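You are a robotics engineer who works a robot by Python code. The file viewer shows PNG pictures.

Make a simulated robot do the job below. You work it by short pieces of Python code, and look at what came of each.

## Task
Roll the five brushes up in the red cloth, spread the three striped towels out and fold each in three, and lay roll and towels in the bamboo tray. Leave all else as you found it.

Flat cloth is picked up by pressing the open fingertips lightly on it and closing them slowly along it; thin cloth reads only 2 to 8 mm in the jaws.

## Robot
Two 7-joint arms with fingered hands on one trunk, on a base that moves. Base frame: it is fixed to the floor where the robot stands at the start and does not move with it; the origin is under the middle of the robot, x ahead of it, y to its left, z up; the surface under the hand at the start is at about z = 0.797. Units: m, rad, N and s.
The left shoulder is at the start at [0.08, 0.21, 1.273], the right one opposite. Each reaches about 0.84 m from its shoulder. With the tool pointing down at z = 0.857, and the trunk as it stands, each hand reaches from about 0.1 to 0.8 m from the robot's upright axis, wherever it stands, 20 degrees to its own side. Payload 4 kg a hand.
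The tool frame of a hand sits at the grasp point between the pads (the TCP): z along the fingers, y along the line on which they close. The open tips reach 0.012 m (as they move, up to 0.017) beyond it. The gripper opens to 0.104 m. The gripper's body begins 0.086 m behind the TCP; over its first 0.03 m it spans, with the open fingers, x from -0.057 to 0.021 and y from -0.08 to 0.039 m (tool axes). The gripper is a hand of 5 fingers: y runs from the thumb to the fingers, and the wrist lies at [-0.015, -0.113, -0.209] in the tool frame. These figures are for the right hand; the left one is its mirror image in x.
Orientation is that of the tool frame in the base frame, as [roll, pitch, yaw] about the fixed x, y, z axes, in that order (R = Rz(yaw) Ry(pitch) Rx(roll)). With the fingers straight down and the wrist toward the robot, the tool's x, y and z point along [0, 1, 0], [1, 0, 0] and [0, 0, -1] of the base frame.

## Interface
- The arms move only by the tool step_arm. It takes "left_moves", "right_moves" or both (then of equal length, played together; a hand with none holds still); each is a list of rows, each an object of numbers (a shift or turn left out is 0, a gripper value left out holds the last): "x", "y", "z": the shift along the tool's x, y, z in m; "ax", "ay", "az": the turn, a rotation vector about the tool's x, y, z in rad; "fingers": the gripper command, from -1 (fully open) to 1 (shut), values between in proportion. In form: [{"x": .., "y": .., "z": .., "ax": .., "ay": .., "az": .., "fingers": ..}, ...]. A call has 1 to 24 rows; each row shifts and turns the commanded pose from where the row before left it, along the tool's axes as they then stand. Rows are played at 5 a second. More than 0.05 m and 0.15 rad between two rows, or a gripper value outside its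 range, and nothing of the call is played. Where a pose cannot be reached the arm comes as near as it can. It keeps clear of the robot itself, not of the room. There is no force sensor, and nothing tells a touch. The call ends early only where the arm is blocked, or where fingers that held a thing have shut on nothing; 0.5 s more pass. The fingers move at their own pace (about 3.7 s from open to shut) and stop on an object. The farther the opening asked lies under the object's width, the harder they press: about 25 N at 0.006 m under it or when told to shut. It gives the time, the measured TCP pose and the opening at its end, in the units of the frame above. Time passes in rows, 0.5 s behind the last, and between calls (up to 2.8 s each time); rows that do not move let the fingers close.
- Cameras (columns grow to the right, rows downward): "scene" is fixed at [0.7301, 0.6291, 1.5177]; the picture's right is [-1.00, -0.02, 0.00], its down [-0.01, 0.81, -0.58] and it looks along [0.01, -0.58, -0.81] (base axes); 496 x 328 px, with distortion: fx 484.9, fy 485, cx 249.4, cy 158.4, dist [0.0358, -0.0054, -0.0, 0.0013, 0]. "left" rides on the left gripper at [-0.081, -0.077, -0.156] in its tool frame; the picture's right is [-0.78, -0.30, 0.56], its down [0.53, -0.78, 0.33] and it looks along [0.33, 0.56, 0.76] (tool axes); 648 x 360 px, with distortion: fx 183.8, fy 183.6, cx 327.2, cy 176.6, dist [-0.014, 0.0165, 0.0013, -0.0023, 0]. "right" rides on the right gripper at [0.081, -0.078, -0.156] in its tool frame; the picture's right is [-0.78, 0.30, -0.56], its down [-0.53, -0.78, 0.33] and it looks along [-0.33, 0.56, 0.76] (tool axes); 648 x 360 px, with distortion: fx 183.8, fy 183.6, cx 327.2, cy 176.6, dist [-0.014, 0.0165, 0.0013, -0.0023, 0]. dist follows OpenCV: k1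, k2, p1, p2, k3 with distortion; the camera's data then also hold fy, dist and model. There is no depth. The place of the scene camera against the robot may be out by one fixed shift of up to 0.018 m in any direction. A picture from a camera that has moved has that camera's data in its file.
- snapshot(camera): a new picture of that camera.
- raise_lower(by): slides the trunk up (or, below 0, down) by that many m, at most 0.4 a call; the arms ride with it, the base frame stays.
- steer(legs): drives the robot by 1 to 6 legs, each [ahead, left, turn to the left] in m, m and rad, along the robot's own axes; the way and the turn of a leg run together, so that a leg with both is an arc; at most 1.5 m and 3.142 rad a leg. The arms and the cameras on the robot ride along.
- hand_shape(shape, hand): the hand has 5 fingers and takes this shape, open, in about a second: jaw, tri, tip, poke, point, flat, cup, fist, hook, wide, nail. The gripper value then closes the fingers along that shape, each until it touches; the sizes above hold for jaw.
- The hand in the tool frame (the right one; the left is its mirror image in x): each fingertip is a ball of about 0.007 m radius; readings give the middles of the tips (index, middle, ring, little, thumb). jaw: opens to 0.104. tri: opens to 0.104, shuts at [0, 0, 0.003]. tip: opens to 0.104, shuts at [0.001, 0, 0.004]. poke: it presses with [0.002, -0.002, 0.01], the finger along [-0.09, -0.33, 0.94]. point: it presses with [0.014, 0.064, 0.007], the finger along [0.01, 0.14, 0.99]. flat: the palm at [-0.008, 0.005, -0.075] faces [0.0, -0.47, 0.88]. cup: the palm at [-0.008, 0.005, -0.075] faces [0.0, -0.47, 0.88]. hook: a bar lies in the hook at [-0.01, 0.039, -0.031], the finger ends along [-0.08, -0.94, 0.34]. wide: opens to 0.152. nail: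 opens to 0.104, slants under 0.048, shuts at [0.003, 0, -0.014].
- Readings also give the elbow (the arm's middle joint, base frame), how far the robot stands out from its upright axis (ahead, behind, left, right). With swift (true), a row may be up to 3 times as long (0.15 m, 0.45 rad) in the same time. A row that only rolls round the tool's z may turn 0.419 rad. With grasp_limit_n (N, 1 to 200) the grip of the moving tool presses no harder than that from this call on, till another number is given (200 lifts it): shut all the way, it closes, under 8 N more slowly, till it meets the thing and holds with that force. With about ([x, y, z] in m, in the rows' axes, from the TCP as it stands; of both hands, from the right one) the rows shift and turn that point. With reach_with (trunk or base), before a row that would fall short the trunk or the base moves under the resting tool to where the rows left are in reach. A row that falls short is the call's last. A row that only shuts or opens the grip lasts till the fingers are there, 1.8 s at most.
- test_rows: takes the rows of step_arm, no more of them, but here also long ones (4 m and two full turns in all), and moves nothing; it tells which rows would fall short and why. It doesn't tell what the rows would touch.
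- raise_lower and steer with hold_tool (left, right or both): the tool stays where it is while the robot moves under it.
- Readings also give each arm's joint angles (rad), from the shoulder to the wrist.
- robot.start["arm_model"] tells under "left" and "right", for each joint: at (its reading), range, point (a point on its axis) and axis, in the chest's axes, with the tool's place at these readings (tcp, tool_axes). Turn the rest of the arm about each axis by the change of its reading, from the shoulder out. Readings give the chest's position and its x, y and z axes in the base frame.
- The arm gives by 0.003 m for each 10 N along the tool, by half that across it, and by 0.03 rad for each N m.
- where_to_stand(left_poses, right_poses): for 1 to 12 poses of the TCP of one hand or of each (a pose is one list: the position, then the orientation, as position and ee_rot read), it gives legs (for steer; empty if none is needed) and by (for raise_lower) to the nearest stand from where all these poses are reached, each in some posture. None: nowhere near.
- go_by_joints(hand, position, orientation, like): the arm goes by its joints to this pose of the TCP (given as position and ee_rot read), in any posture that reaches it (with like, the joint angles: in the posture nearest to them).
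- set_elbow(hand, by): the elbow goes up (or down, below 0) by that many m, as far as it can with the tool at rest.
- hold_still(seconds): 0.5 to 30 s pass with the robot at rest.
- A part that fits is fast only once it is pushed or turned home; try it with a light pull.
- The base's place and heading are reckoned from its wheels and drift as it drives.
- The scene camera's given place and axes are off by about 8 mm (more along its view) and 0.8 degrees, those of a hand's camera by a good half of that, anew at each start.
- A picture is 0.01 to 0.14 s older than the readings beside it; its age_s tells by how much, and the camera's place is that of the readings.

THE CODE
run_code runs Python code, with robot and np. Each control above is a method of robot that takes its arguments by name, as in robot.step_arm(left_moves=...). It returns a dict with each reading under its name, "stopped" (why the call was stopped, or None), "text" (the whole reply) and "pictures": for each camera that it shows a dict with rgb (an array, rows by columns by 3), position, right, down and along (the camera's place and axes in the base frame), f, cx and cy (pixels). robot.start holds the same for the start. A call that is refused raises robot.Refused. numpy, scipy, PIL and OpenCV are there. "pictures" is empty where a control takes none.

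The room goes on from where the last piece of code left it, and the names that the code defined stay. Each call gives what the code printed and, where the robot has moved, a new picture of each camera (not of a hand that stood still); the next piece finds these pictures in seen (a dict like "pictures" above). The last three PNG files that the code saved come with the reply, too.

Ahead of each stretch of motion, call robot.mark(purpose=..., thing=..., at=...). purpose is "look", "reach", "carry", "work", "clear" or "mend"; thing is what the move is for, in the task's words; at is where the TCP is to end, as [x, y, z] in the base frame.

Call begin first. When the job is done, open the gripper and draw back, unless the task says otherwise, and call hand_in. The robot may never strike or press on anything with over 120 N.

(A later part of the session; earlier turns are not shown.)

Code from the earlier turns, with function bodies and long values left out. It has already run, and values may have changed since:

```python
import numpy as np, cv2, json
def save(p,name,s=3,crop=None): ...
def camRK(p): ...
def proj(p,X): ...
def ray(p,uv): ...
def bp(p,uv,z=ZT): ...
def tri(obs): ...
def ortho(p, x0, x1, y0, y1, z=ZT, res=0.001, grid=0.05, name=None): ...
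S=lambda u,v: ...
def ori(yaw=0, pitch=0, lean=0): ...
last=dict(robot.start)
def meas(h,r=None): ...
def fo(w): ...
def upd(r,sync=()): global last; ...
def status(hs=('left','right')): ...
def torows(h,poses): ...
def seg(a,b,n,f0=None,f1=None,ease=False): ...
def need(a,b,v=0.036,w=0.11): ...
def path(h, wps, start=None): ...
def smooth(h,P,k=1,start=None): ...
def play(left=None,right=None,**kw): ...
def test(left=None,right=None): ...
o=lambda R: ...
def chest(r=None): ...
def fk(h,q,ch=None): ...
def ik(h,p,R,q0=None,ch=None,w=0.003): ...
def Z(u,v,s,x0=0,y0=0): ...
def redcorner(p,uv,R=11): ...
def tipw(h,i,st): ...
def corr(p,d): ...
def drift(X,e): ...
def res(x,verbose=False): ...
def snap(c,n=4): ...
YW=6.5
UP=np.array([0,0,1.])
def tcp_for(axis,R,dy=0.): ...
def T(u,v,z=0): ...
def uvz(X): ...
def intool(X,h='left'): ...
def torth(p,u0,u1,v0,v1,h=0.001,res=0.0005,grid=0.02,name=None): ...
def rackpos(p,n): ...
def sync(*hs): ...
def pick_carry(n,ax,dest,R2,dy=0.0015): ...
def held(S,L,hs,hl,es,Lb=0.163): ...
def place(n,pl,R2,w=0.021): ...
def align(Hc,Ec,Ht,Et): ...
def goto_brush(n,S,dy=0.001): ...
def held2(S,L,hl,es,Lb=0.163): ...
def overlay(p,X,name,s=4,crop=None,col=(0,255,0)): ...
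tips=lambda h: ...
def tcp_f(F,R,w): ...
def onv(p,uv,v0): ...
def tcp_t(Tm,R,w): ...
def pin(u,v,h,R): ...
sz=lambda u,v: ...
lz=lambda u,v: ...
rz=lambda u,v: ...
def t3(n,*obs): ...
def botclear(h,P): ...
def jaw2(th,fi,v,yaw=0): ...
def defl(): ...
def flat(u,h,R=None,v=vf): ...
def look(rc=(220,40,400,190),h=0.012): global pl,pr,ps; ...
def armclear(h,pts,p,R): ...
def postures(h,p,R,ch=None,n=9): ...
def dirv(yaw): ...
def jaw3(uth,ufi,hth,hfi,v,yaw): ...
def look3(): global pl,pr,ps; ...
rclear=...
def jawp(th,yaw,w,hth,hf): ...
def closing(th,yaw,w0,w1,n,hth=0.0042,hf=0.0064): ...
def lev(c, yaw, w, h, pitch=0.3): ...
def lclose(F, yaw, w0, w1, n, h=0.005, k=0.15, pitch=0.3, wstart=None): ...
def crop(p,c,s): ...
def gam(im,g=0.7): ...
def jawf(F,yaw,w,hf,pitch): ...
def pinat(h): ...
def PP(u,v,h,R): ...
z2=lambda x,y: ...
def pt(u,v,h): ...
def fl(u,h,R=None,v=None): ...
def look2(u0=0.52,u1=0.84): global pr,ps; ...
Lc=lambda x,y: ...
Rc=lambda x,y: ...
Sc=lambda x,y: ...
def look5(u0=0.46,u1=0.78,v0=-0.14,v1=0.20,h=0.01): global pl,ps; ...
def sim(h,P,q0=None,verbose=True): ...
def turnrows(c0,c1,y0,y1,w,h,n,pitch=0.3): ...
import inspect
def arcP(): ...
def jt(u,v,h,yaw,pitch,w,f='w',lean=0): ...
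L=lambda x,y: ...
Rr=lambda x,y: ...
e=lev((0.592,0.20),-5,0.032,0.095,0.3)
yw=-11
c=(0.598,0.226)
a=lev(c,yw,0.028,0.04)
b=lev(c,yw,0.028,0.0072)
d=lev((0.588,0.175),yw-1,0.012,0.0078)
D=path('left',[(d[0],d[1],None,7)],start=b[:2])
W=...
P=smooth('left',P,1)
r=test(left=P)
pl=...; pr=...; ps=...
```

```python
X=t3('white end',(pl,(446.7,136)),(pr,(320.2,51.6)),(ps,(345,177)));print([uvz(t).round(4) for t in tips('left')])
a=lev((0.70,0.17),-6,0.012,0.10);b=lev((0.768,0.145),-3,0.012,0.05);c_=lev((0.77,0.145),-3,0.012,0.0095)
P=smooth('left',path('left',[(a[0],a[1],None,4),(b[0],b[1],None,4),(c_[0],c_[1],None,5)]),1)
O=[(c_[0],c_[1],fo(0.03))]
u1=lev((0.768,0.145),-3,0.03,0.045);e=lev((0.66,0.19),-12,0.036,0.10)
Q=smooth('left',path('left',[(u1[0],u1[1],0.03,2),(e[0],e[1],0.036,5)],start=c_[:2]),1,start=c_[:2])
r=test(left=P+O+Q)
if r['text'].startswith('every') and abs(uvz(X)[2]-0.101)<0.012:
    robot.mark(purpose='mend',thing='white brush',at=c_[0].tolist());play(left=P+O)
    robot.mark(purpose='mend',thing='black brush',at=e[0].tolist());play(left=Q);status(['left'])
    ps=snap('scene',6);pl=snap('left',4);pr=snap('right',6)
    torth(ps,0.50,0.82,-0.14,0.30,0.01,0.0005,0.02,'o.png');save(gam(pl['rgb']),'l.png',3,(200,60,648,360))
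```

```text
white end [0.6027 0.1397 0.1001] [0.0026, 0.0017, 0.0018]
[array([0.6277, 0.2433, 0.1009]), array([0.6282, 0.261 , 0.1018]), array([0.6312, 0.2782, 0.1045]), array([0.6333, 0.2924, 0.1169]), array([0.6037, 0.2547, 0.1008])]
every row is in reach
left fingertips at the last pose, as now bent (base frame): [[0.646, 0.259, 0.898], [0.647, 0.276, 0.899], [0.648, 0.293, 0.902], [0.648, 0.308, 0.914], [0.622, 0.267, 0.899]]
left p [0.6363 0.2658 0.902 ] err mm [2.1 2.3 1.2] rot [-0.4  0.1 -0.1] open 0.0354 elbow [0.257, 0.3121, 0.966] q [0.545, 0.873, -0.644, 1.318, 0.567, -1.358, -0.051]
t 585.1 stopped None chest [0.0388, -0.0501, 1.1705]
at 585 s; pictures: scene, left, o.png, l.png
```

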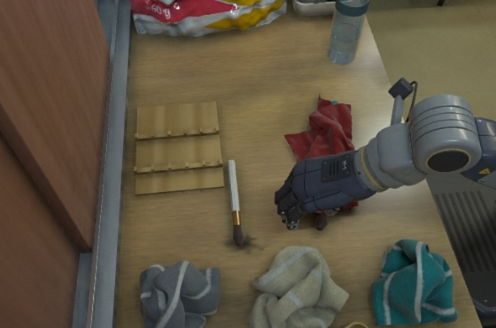

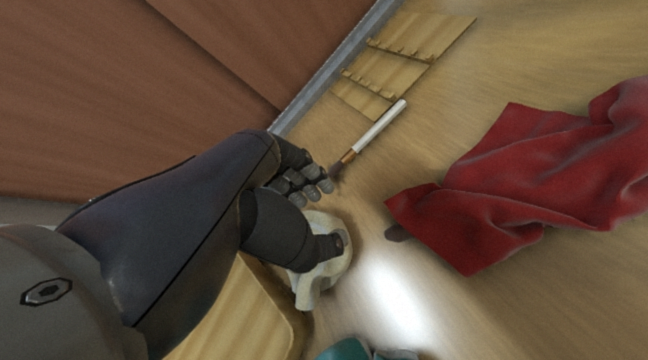

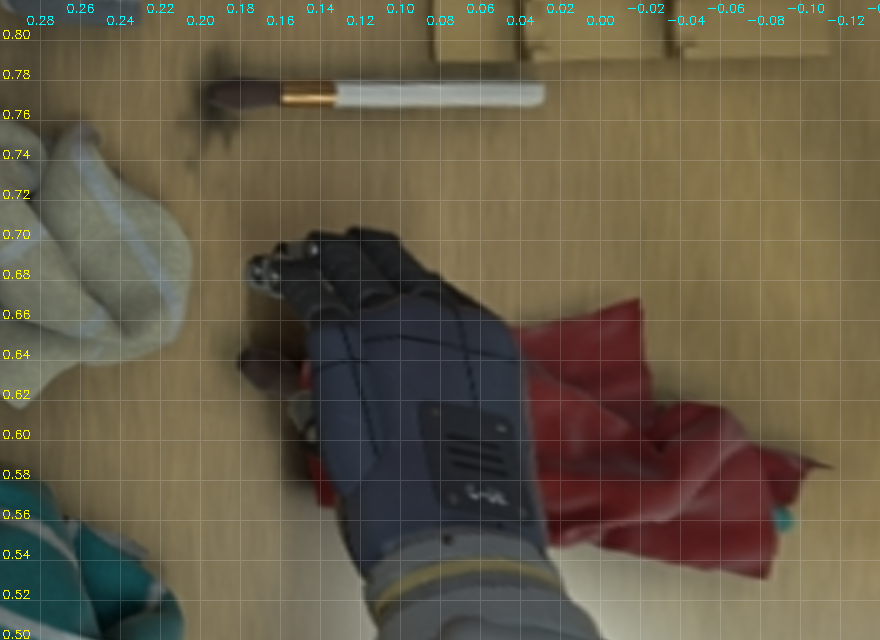

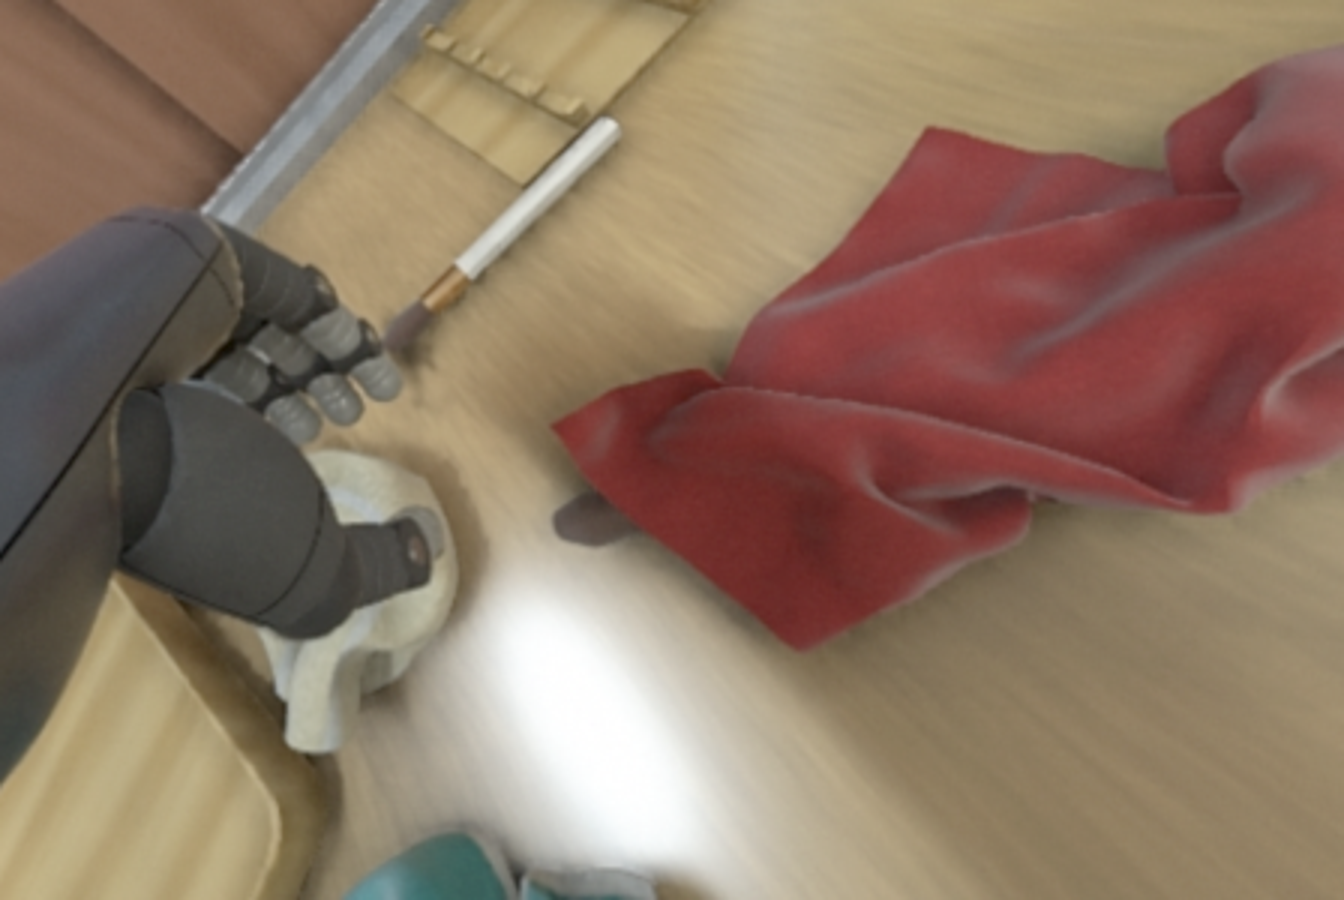

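```python
t3('left corner',(pl,(384.3,202.3)),(pr,(319.6,72.5)))
t3('apex',(pl,(200+928/3,60+128/3)),(ps,(285,136)))
save(gam(pr['rgb']),'r.png',12,(280,55,360,155));save(gam(ps['rgb']),'s.png',12,(275,85,370,165));save(gam(pl['rgb']),'l.png',5,(370,60,648,290))
```

```text
left corner [0.6595 0.153  0.0396] [0.0009, 0.0009]
apex [ 0.6672 -0.0222  0.0024] [0.0, 0.0]
at 585 s; pictures: r.png, s.png, l.png
```

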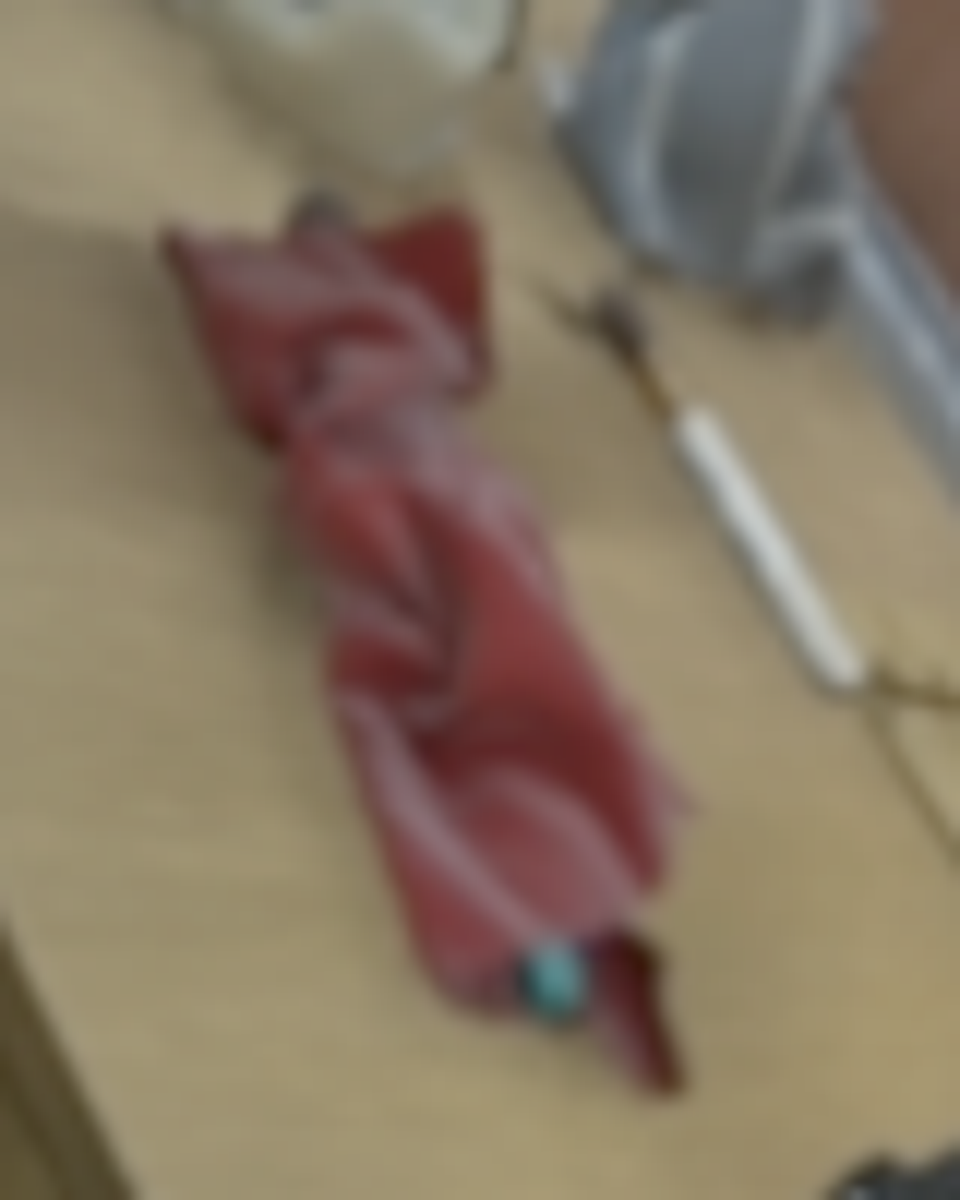

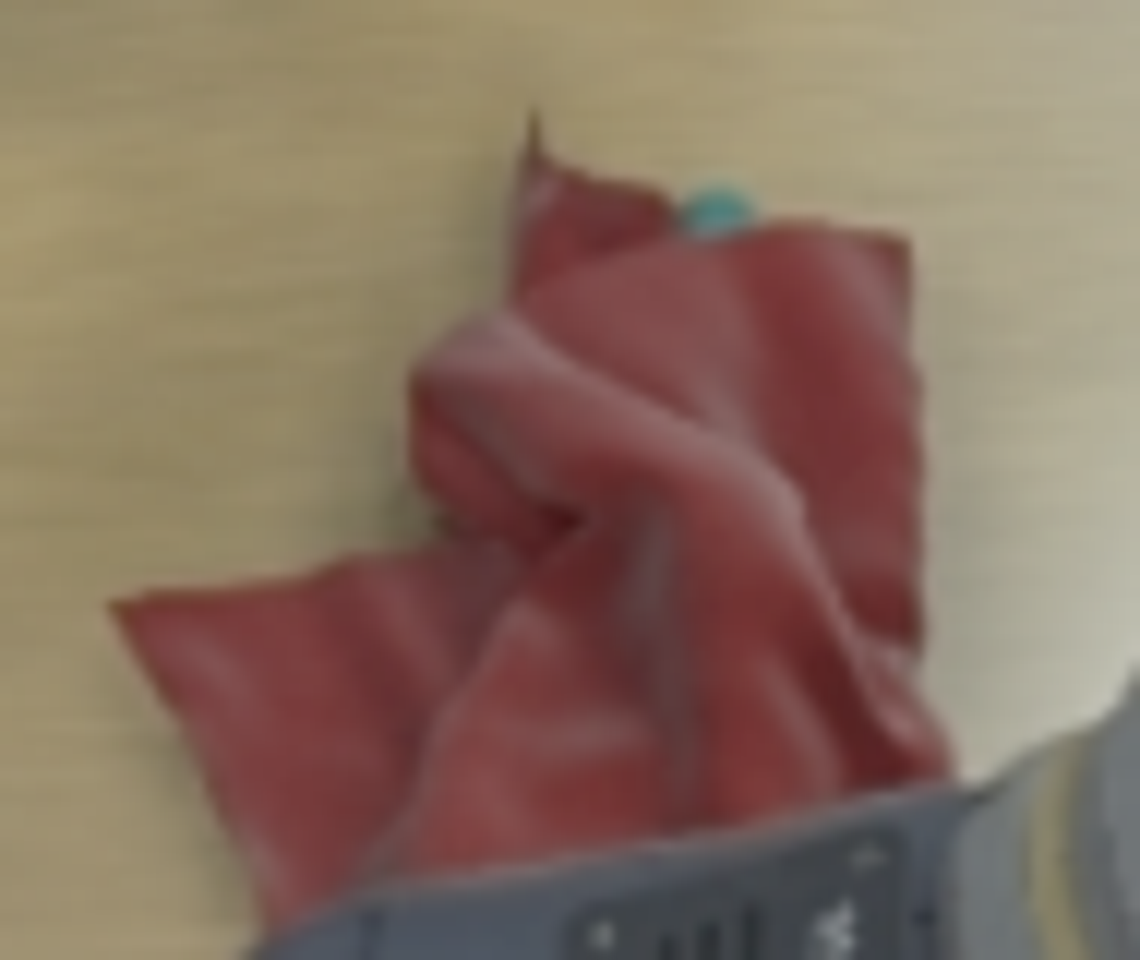

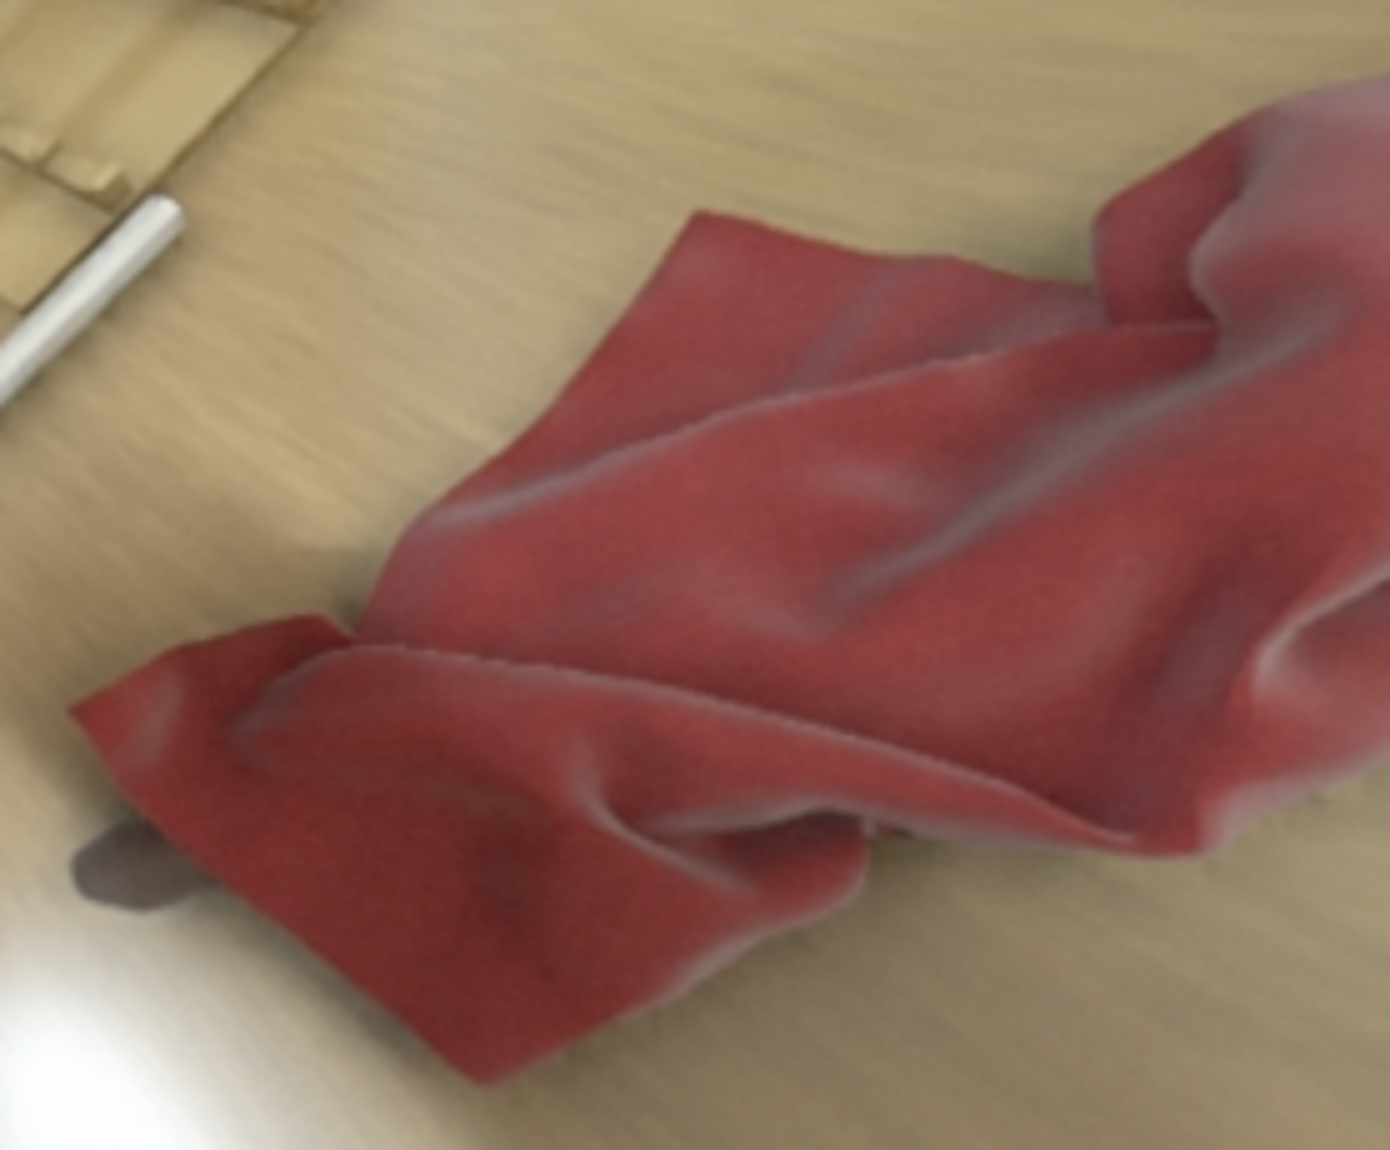

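```python
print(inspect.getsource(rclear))
RY=lambda y,p=0,l=0:ori(YW+y,p,l)
ywr=-14
fr=(0.659,-0.007)
gr=jawf(fr,ywr,0.030,0.024,1.4)
PR=smooth('right',path('right',[(T(0.40,-0.16,0.115),RY(32,8),0.08,None),(T(0.47,-0.095,0.10),RY(14,4),0.06,None),(T(0.53,-0.07,0.085),RY(-2,2),0.04,None),(gr[0]+UP*0.04,gr[1],0.030,4),(gr[0],gr[1],0.030,4)]),2)
gl=lev((0.650,0.143),-36,0.036,0.031,-8)
PL=path('left',[(gl[0]+UP*0.05,gl[1],0.036,9),(gl[0],gl[1],0.036,6)])
print(len(PR),len(PL));r=test(left=PL,right=PR);sim('right',PR);print(botclear('right',PR))
```

```text
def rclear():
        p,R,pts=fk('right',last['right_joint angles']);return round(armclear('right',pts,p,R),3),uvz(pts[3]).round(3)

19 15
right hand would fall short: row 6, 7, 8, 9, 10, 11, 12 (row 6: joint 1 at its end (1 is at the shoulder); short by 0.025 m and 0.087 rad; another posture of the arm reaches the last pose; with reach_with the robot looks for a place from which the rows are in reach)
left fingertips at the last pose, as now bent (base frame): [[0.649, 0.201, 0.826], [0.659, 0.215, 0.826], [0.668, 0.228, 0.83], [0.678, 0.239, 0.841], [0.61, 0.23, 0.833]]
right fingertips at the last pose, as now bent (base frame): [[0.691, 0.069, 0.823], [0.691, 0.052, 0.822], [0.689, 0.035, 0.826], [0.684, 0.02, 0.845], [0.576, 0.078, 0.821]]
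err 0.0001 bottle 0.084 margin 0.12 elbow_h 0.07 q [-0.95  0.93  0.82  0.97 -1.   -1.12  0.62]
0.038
at 585 s; pictures: scene
```

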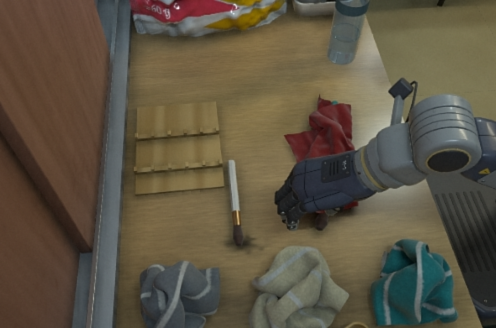

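```python
def tq(left=None,right=None):
    P={h:list(v) for h,v in(('left',left),('right',right)) if v}
    n=max(len(v) for v in P.values())
    for h in P:
        P[h]+=[(P[h][-1][0],P[h][-1][1],None)]*(n-len(P[h]))
        if n>24: P[h]=[P[h][i] for i in np.linspace(0,n-1,24).round().astype(int)]
    t=robot.test_rows(**{h+'_moves':torows(h,v) for h,v in P.items()})['text']
    return t.startswith('every'),t.split('\n')[0][:220]
cands={}
for nm,wps in {
 'a':[((0.40,-0.16,0.115),32,5),((0.47,-0.095,0.10),14,0),((0.52,-0.085,0.085),-4,0)],
 'b':[((0.42,-0.14,0.115),38,10),((0.52,-0.07,0.10),26,6),((0.60,-0.03,0.085),6,2)],
 'c':[((0.42,-0.14,0.12),40,12),((0.54,-0.06,0.11),32,10),((0.62,-0.02,0.09),12,4)],
 'd':[((0.42,-0.15,0.13),36,0),((0.51,-0.09,0.12),22,-5),((0.59,-0.04,0.09),2,0)]}.items():
    Pq=smooth('right',path('right',[(T(*w[0]),RY(w[1],w[2]),o,None) for w,o in zip(wps,(0.08,0.06,0.04))]+[(gr[0]+UP*0.04,gr[1],0.030,4),(gr[0],gr[1],0.030,4)]),2)
    cands[nm]=Pq;print(nm,len(Pq),tq(right=Pq),botclear('right',Pq));sim('right',Pq)
```

```text
a 19 (True, 'every row is in reach') 0.037
err 0.0213 bottle 0.081 margin 0.03 elbow_h 0.07 q [-0.98  0.95  0.88  0.97 -1.05 -1.1   0.6 ]
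b 21 (True, 'every row is in reach') 0.035
err 0.0213 bottle 0.067 margin 0.03 elbow_h 0.08 q [-0.96  0.94  0.85  0.97 -1.02 -1.11  0.61]
c 22 (False, 'right hand would fall short: row 6, 7, 8, 9, 10, 11, 12, 13, 14, 15, 16, 17 (row 6: joint 1 at its end (1 is at the shoulder); short by 0.03 m and 0.035 rad; another posture of the arm reaches the last pose; with reach_w') 0.031
err 0.0310 bottle 0.053 margin 0.03 elbow_h 0.08 q [-0.97  0.94  0.86  0.97 -1.03 -1.11  0.61]
d 21 (False, 'right hand would fall short: row 4, 5, 6, 7, 8, 9, 10, 11, 12, 13, 14, 15, 16, 17 (row 4: joint 1 at its end (1 is at the shoulder); short by 0.01 m and 0.017 rad; another posture of the arm reaches the last pose; with r') 0.025
err 0.0496 bottle 0.057 margin 0.03 elbow_h 0.09 q [-0.92  0.9   0.72  0.97 -0.94 -1.15  0.64]
at 585 s; pictures: scene
```

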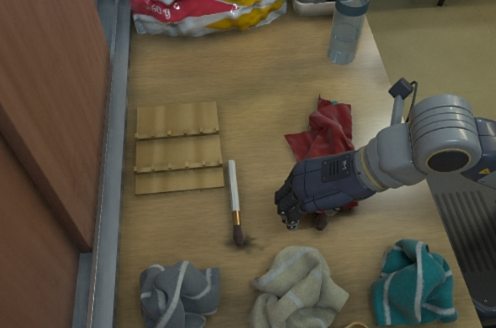

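```python
gl=lev((0.650,0.143),-24,0.036,0.031,-8)
PL=path('left',[(gl[0]+UP*0.045,gl[1],0.036,5),(gl[0],gl[1],0.036,5)])+[lev((0.650,0.143),-24,w,0.031,-8) for w in(0.028,0.02,0.013)]+[(gl[0],gl[1],1.0)]*4
PR=smooth('right',path('right',[(T(0.40,-0.16,0.115),RY(32,5),0.08,5),(T(0.47,-0.095,0.10),RY(14,0),0.06,5),(T(0.52,-0.085,0.085),RY(-4,0),0.04,5)]),2)
ok=tq(left=PL,right=PR);print(ok,botclear('right',PR))
if ok[0]:
    robot.mark(purpose='mend',thing='red cloth',at=gl[0].tolist());play(left=PL,right=PR,grasp_limit_n=15);status()
    R1=RY(-30,4)
    P=path('left',[(PP(0.635,0.150,0.07,RY(-26,-4))[0],RY(-26,-4),None,3),(PP(0.595,0.158,0.095,R1)[0],R1,None,3)])
    play(left=P);status(['left']);print(rclear())
    ps=snap('scene',6);pl=snap('left',4);pr=snap('right',4)
    torth(ps,0.46,0.80,-0.16,0.24,0.005,0.0005,0.02,'o.png');save(gam(pl['rgb']),'l.png',3,(200,60,648,360));save(gam(pr['rgb']),'r.png',3,(0,20,448,320))
```

```text
(True, 'every row is in reach') 0.038
left p [0.6324 0.2172 0.8337] err mm [2.3 1.7 1.9] rot [-0.2 -0.1 -0.1] open 0.0 elbow [0.271, 0.293, 0.965] q [0.436, 0.866, -0.7, 1.134, 0.635, -1.326, -0.206]
right p [ 0.5266 -0.0256  0.8814] err mm [ 0.3 -0.  -0.6] rot [-0.3  0.2 -0.1] open 0.0405 elbow [0.16, -0.076, 0.926] q [-1.244, 0.654, 0.969, 1.78, -0.684, -1.447, 0.101]
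t 590.2 stopped None chest [0.0392, -0.0489, 1.1711]
left p [0.5751 0.2264 0.8969] err mm [2.  2.  1.9] rot [-0.3  0.1 -0.1] open 0.0 elbow [0.211, 0.305, 0.932] q [0.668, 0.702, -0.675, 1.573, 0.737, -1.421, -0.335]
t 592.0 stopped None chest [0.0387, -0.0488, 1.171]
(np.float64(0.086), array([ 0.151, -0.094,  0.129]))
at 594 s; pictures: scene, right, left, o.png, l.png, r.png
```

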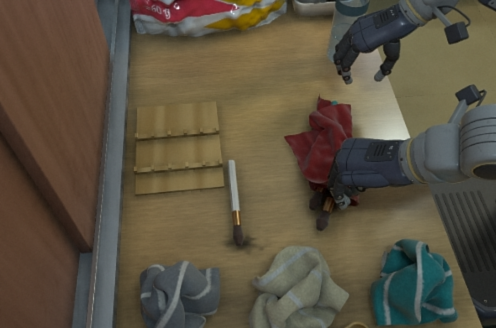

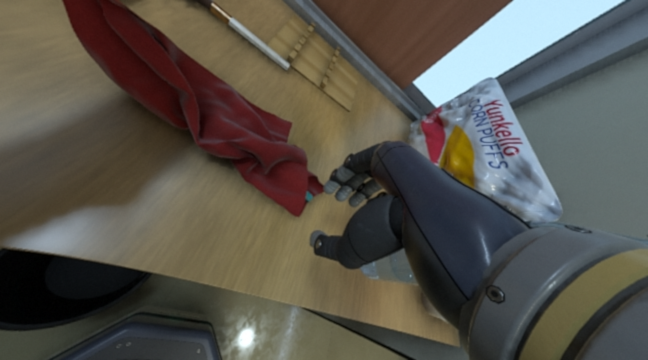

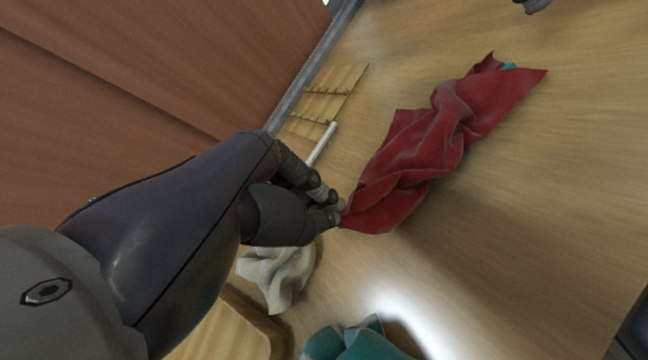

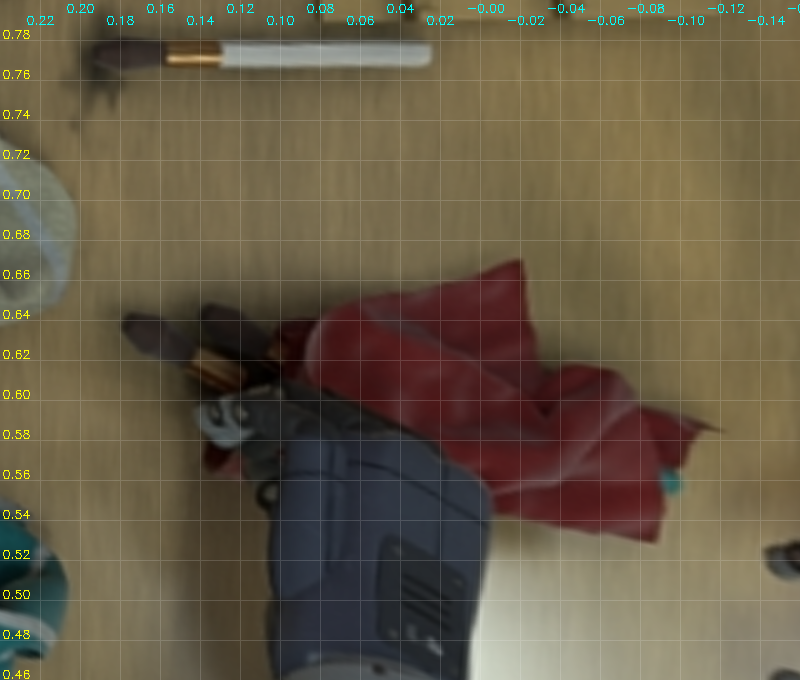

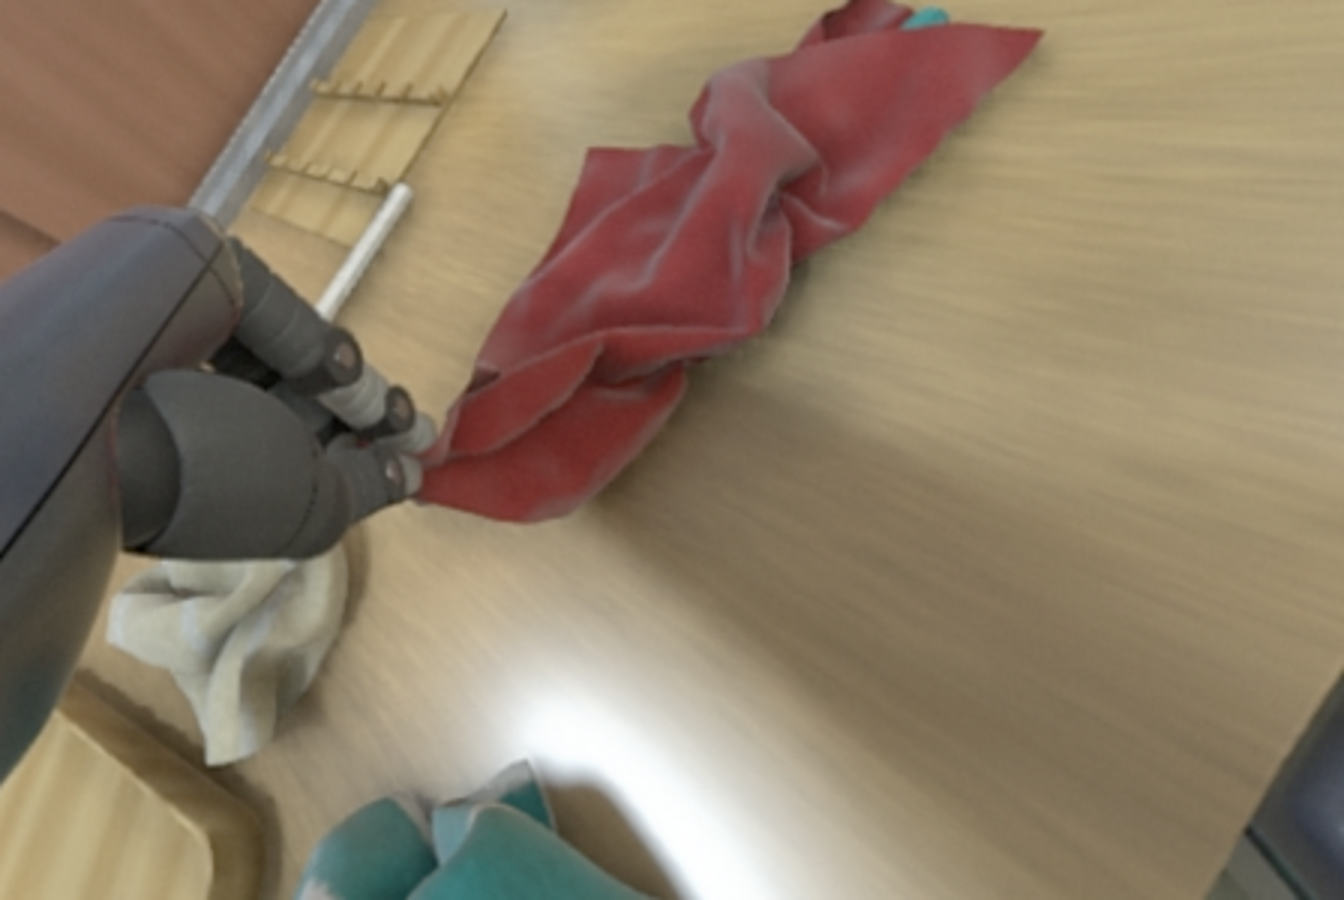

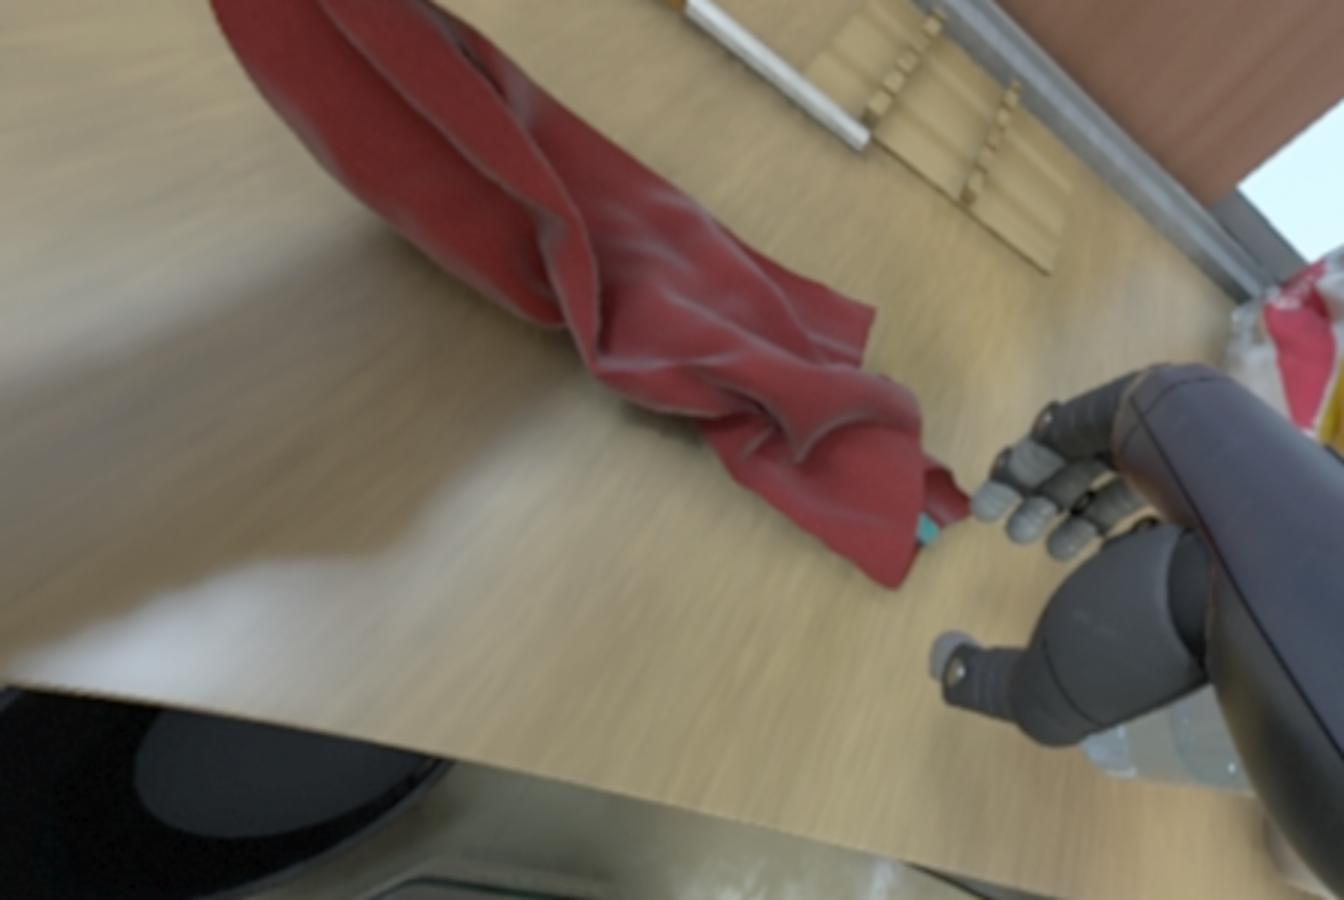

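```python
ywr=-2;fr=(0.656,-0.004)
g0=jawf(fr,ywr,0.027,0.06,1.4);g1=jawf(fr,ywr,0.027,0.0068,1.4)
PR=smooth('right',path('right',[(g0[0],g0[1],0.027,6),(g1[0],g1[1],0.027,6)]),1)
R1=RY(-36,8);PL=path('left',[(PP(0.565,0.172,0.09,R1)[0],R1,None,4)])
ok=tq(left=PL,right=PR);print(ok,botclear('right',PR));sim('right',PR)
if ok[0]:
    robot.mark(purpose='mend',thing='red cloth',at=g1[0].tolist());play(left=PL,right=PR);status();print(rclear(),[uvz(t).round(4) for t in tips('right')])
    ps=snap('scene',4);pl=snap('left',4);pr=snap('right',4)
    save(gam(pl['rgb']),'l.png',5,(330,40,560,220));save(gam(pr['rgb']),'r.png',5,(200,100,420,280))
```

```text
(True, 'every row is in reach') 0.064
err 0.0000 bottle 0.097 margin 0.61 elbow_h 0.14 q [-0.96  0.87  0.86  1.04 -0.82 -1.03  0.32]
left p [0.5435 0.2375 0.8918] err mm [2.  2.4 1.8] rot [-0.4  0.  -0.3] open 0.0 elbow [0.177, 0.297, 0.914] q [0.789, 0.595, -0.654, 1.656, 0.846, -1.436, -0.536]
right p [0.6325 0.0692 0.8099] err mm [0.6 0.5 2.6] rot [-0.2  0.  -0.1] open 0.0267 elbow [0.232, -0.05, 0.966] q [-0.956, 0.862, 0.848, 1.054, -0.808, -1.038, 0.319]
t 599.5 stopped None chest [0.0381, -0.0487, 1.1708]
(np.float64(0.14), array([ 0.224, -0.075,  0.169])) [array([0.6574, 0.002 , 0.0091]), array([ 0.6558, -0.0141,  0.0094]), array([ 0.6558, -0.0315,  0.0131]), array([ 0.6575, -0.0453,  0.0253]), array([ 0.6153, -0.0019,  0.0097])]
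at 601 s; pictures: scene, right, left, l.png, r.png
```

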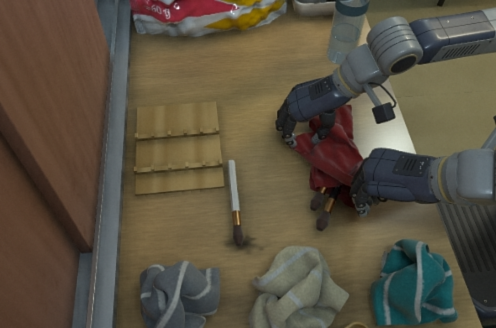

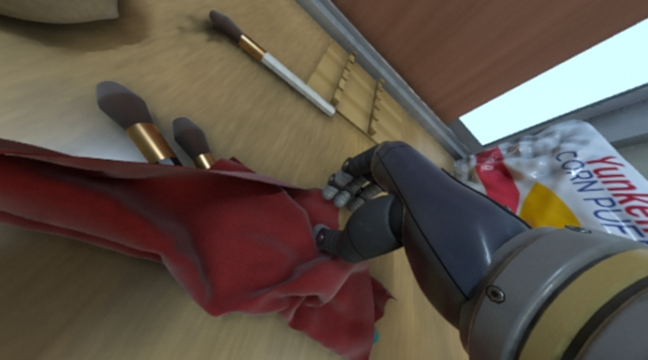

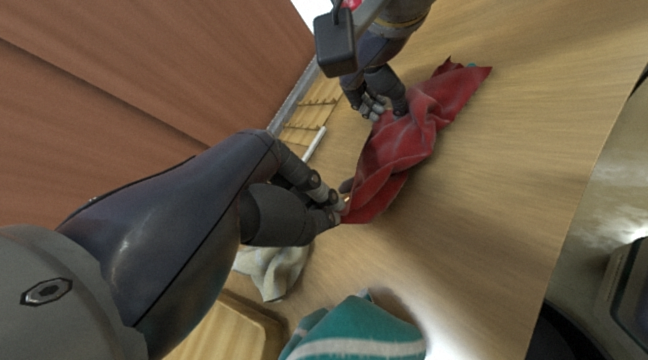

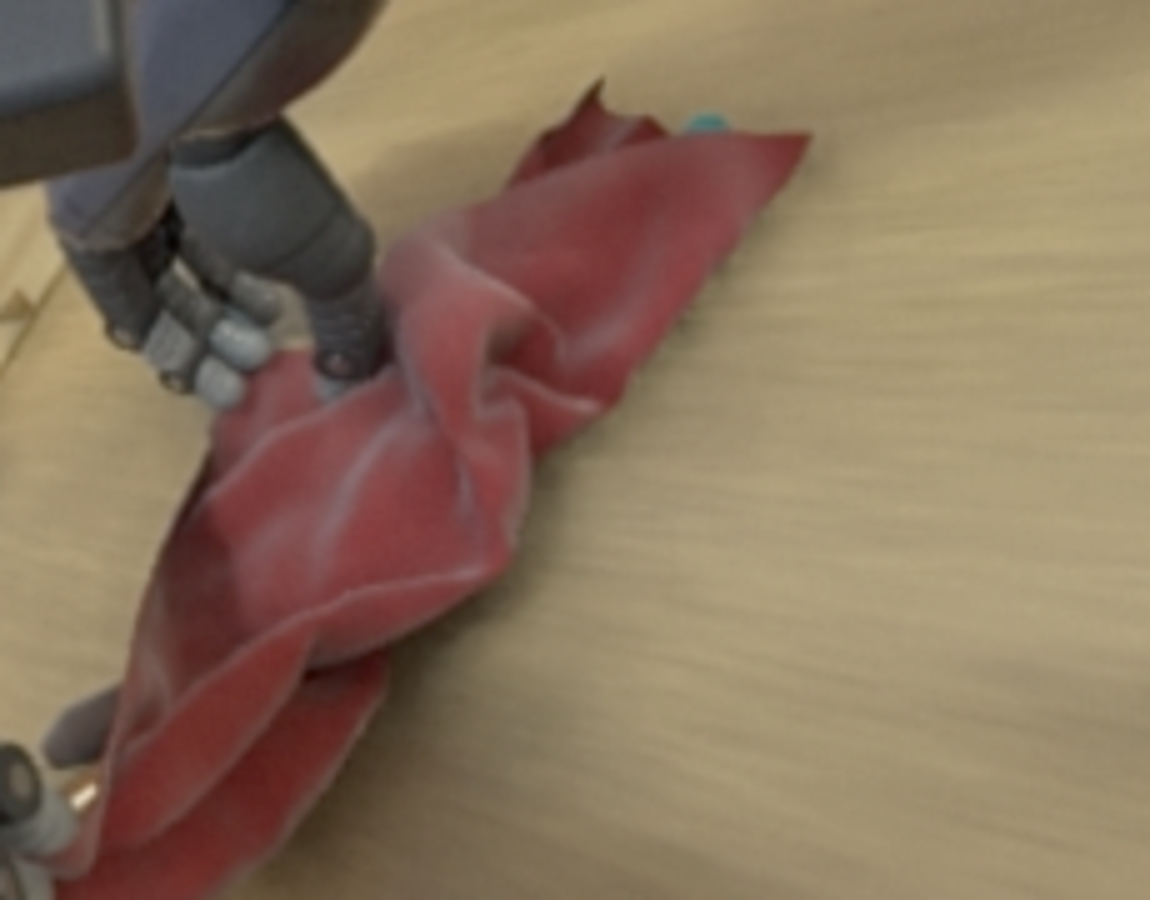

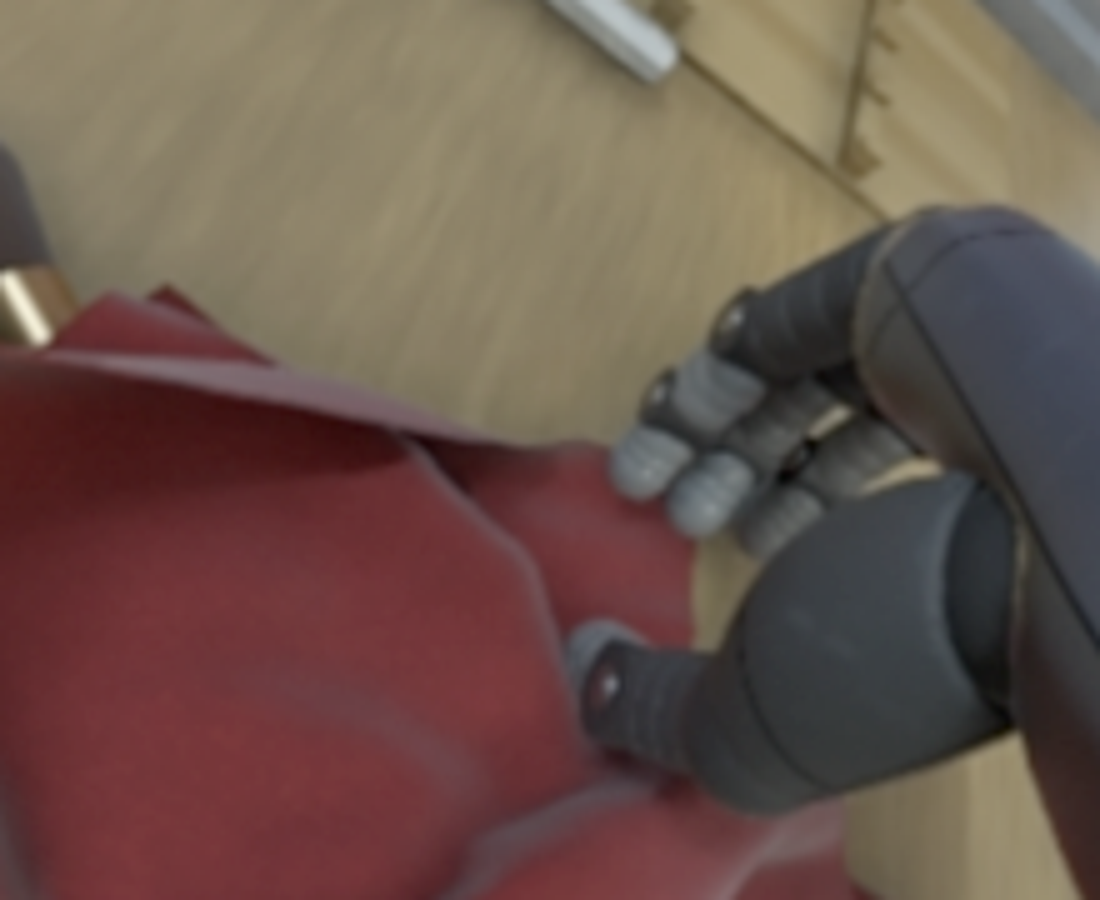

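```python
th=(0.6146,-0.0025)
C=[jt(th[0]+0.003*k/6,th[1],0.0066,ywr,p_,w) for k,(p_,w) in enumerate([(-0.8,0.027),(-0.8,0.023),(-0.8,0.019),(-0.8,0.015),(-0.8,0.0115)])]
C+=[jt(th[0]+0.003,th[1],0.0066,ywr,-0.8,w,1.0) for w in(0.007,0.003,0.002,0.002,0.002)]
Lf=[jt(th[0]+0.003-0.003*k,th[1]-0.003*k,0.0066+0.009*k,ywr,-0.8,0.002,1.0) for k in range(1,6)]
robot.mark(purpose='mend',thing='red cloth',at=Lf[-1][0].tolist());play(right=C+Lf,grasp_limit_n=15);status(['right'])
ps=snap('scene',4);pl=snap('left',4);pr=snap('right',4)
save(gam(pl['rgb']),'l.png',5,(330,40,560,220));save(gam(pr['rgb']),'r.png',5,(200,100,420,280))
```

```text
STOPPED stopped in row 15 (right hand): the held thing left the tool; the commanded pose is now the measured one
right p [0.6096 0.052  0.8513] err mm [0. 0. 0.] rot [0. 0. 0.] open 0.0 elbow [0.22, -0.042, 0.968] q [-1.018, 0.873, 0.873, 1.248, -0.778, -1.21, 0.208]
t 604.5 stopped stopped in row 15 (right hand): the held thing left the tool; the commanded pose is now the measured one chest [0.039, -0.0485, 1.1708]
at 606 s; pictures: scene, right, l.png, r.png
```

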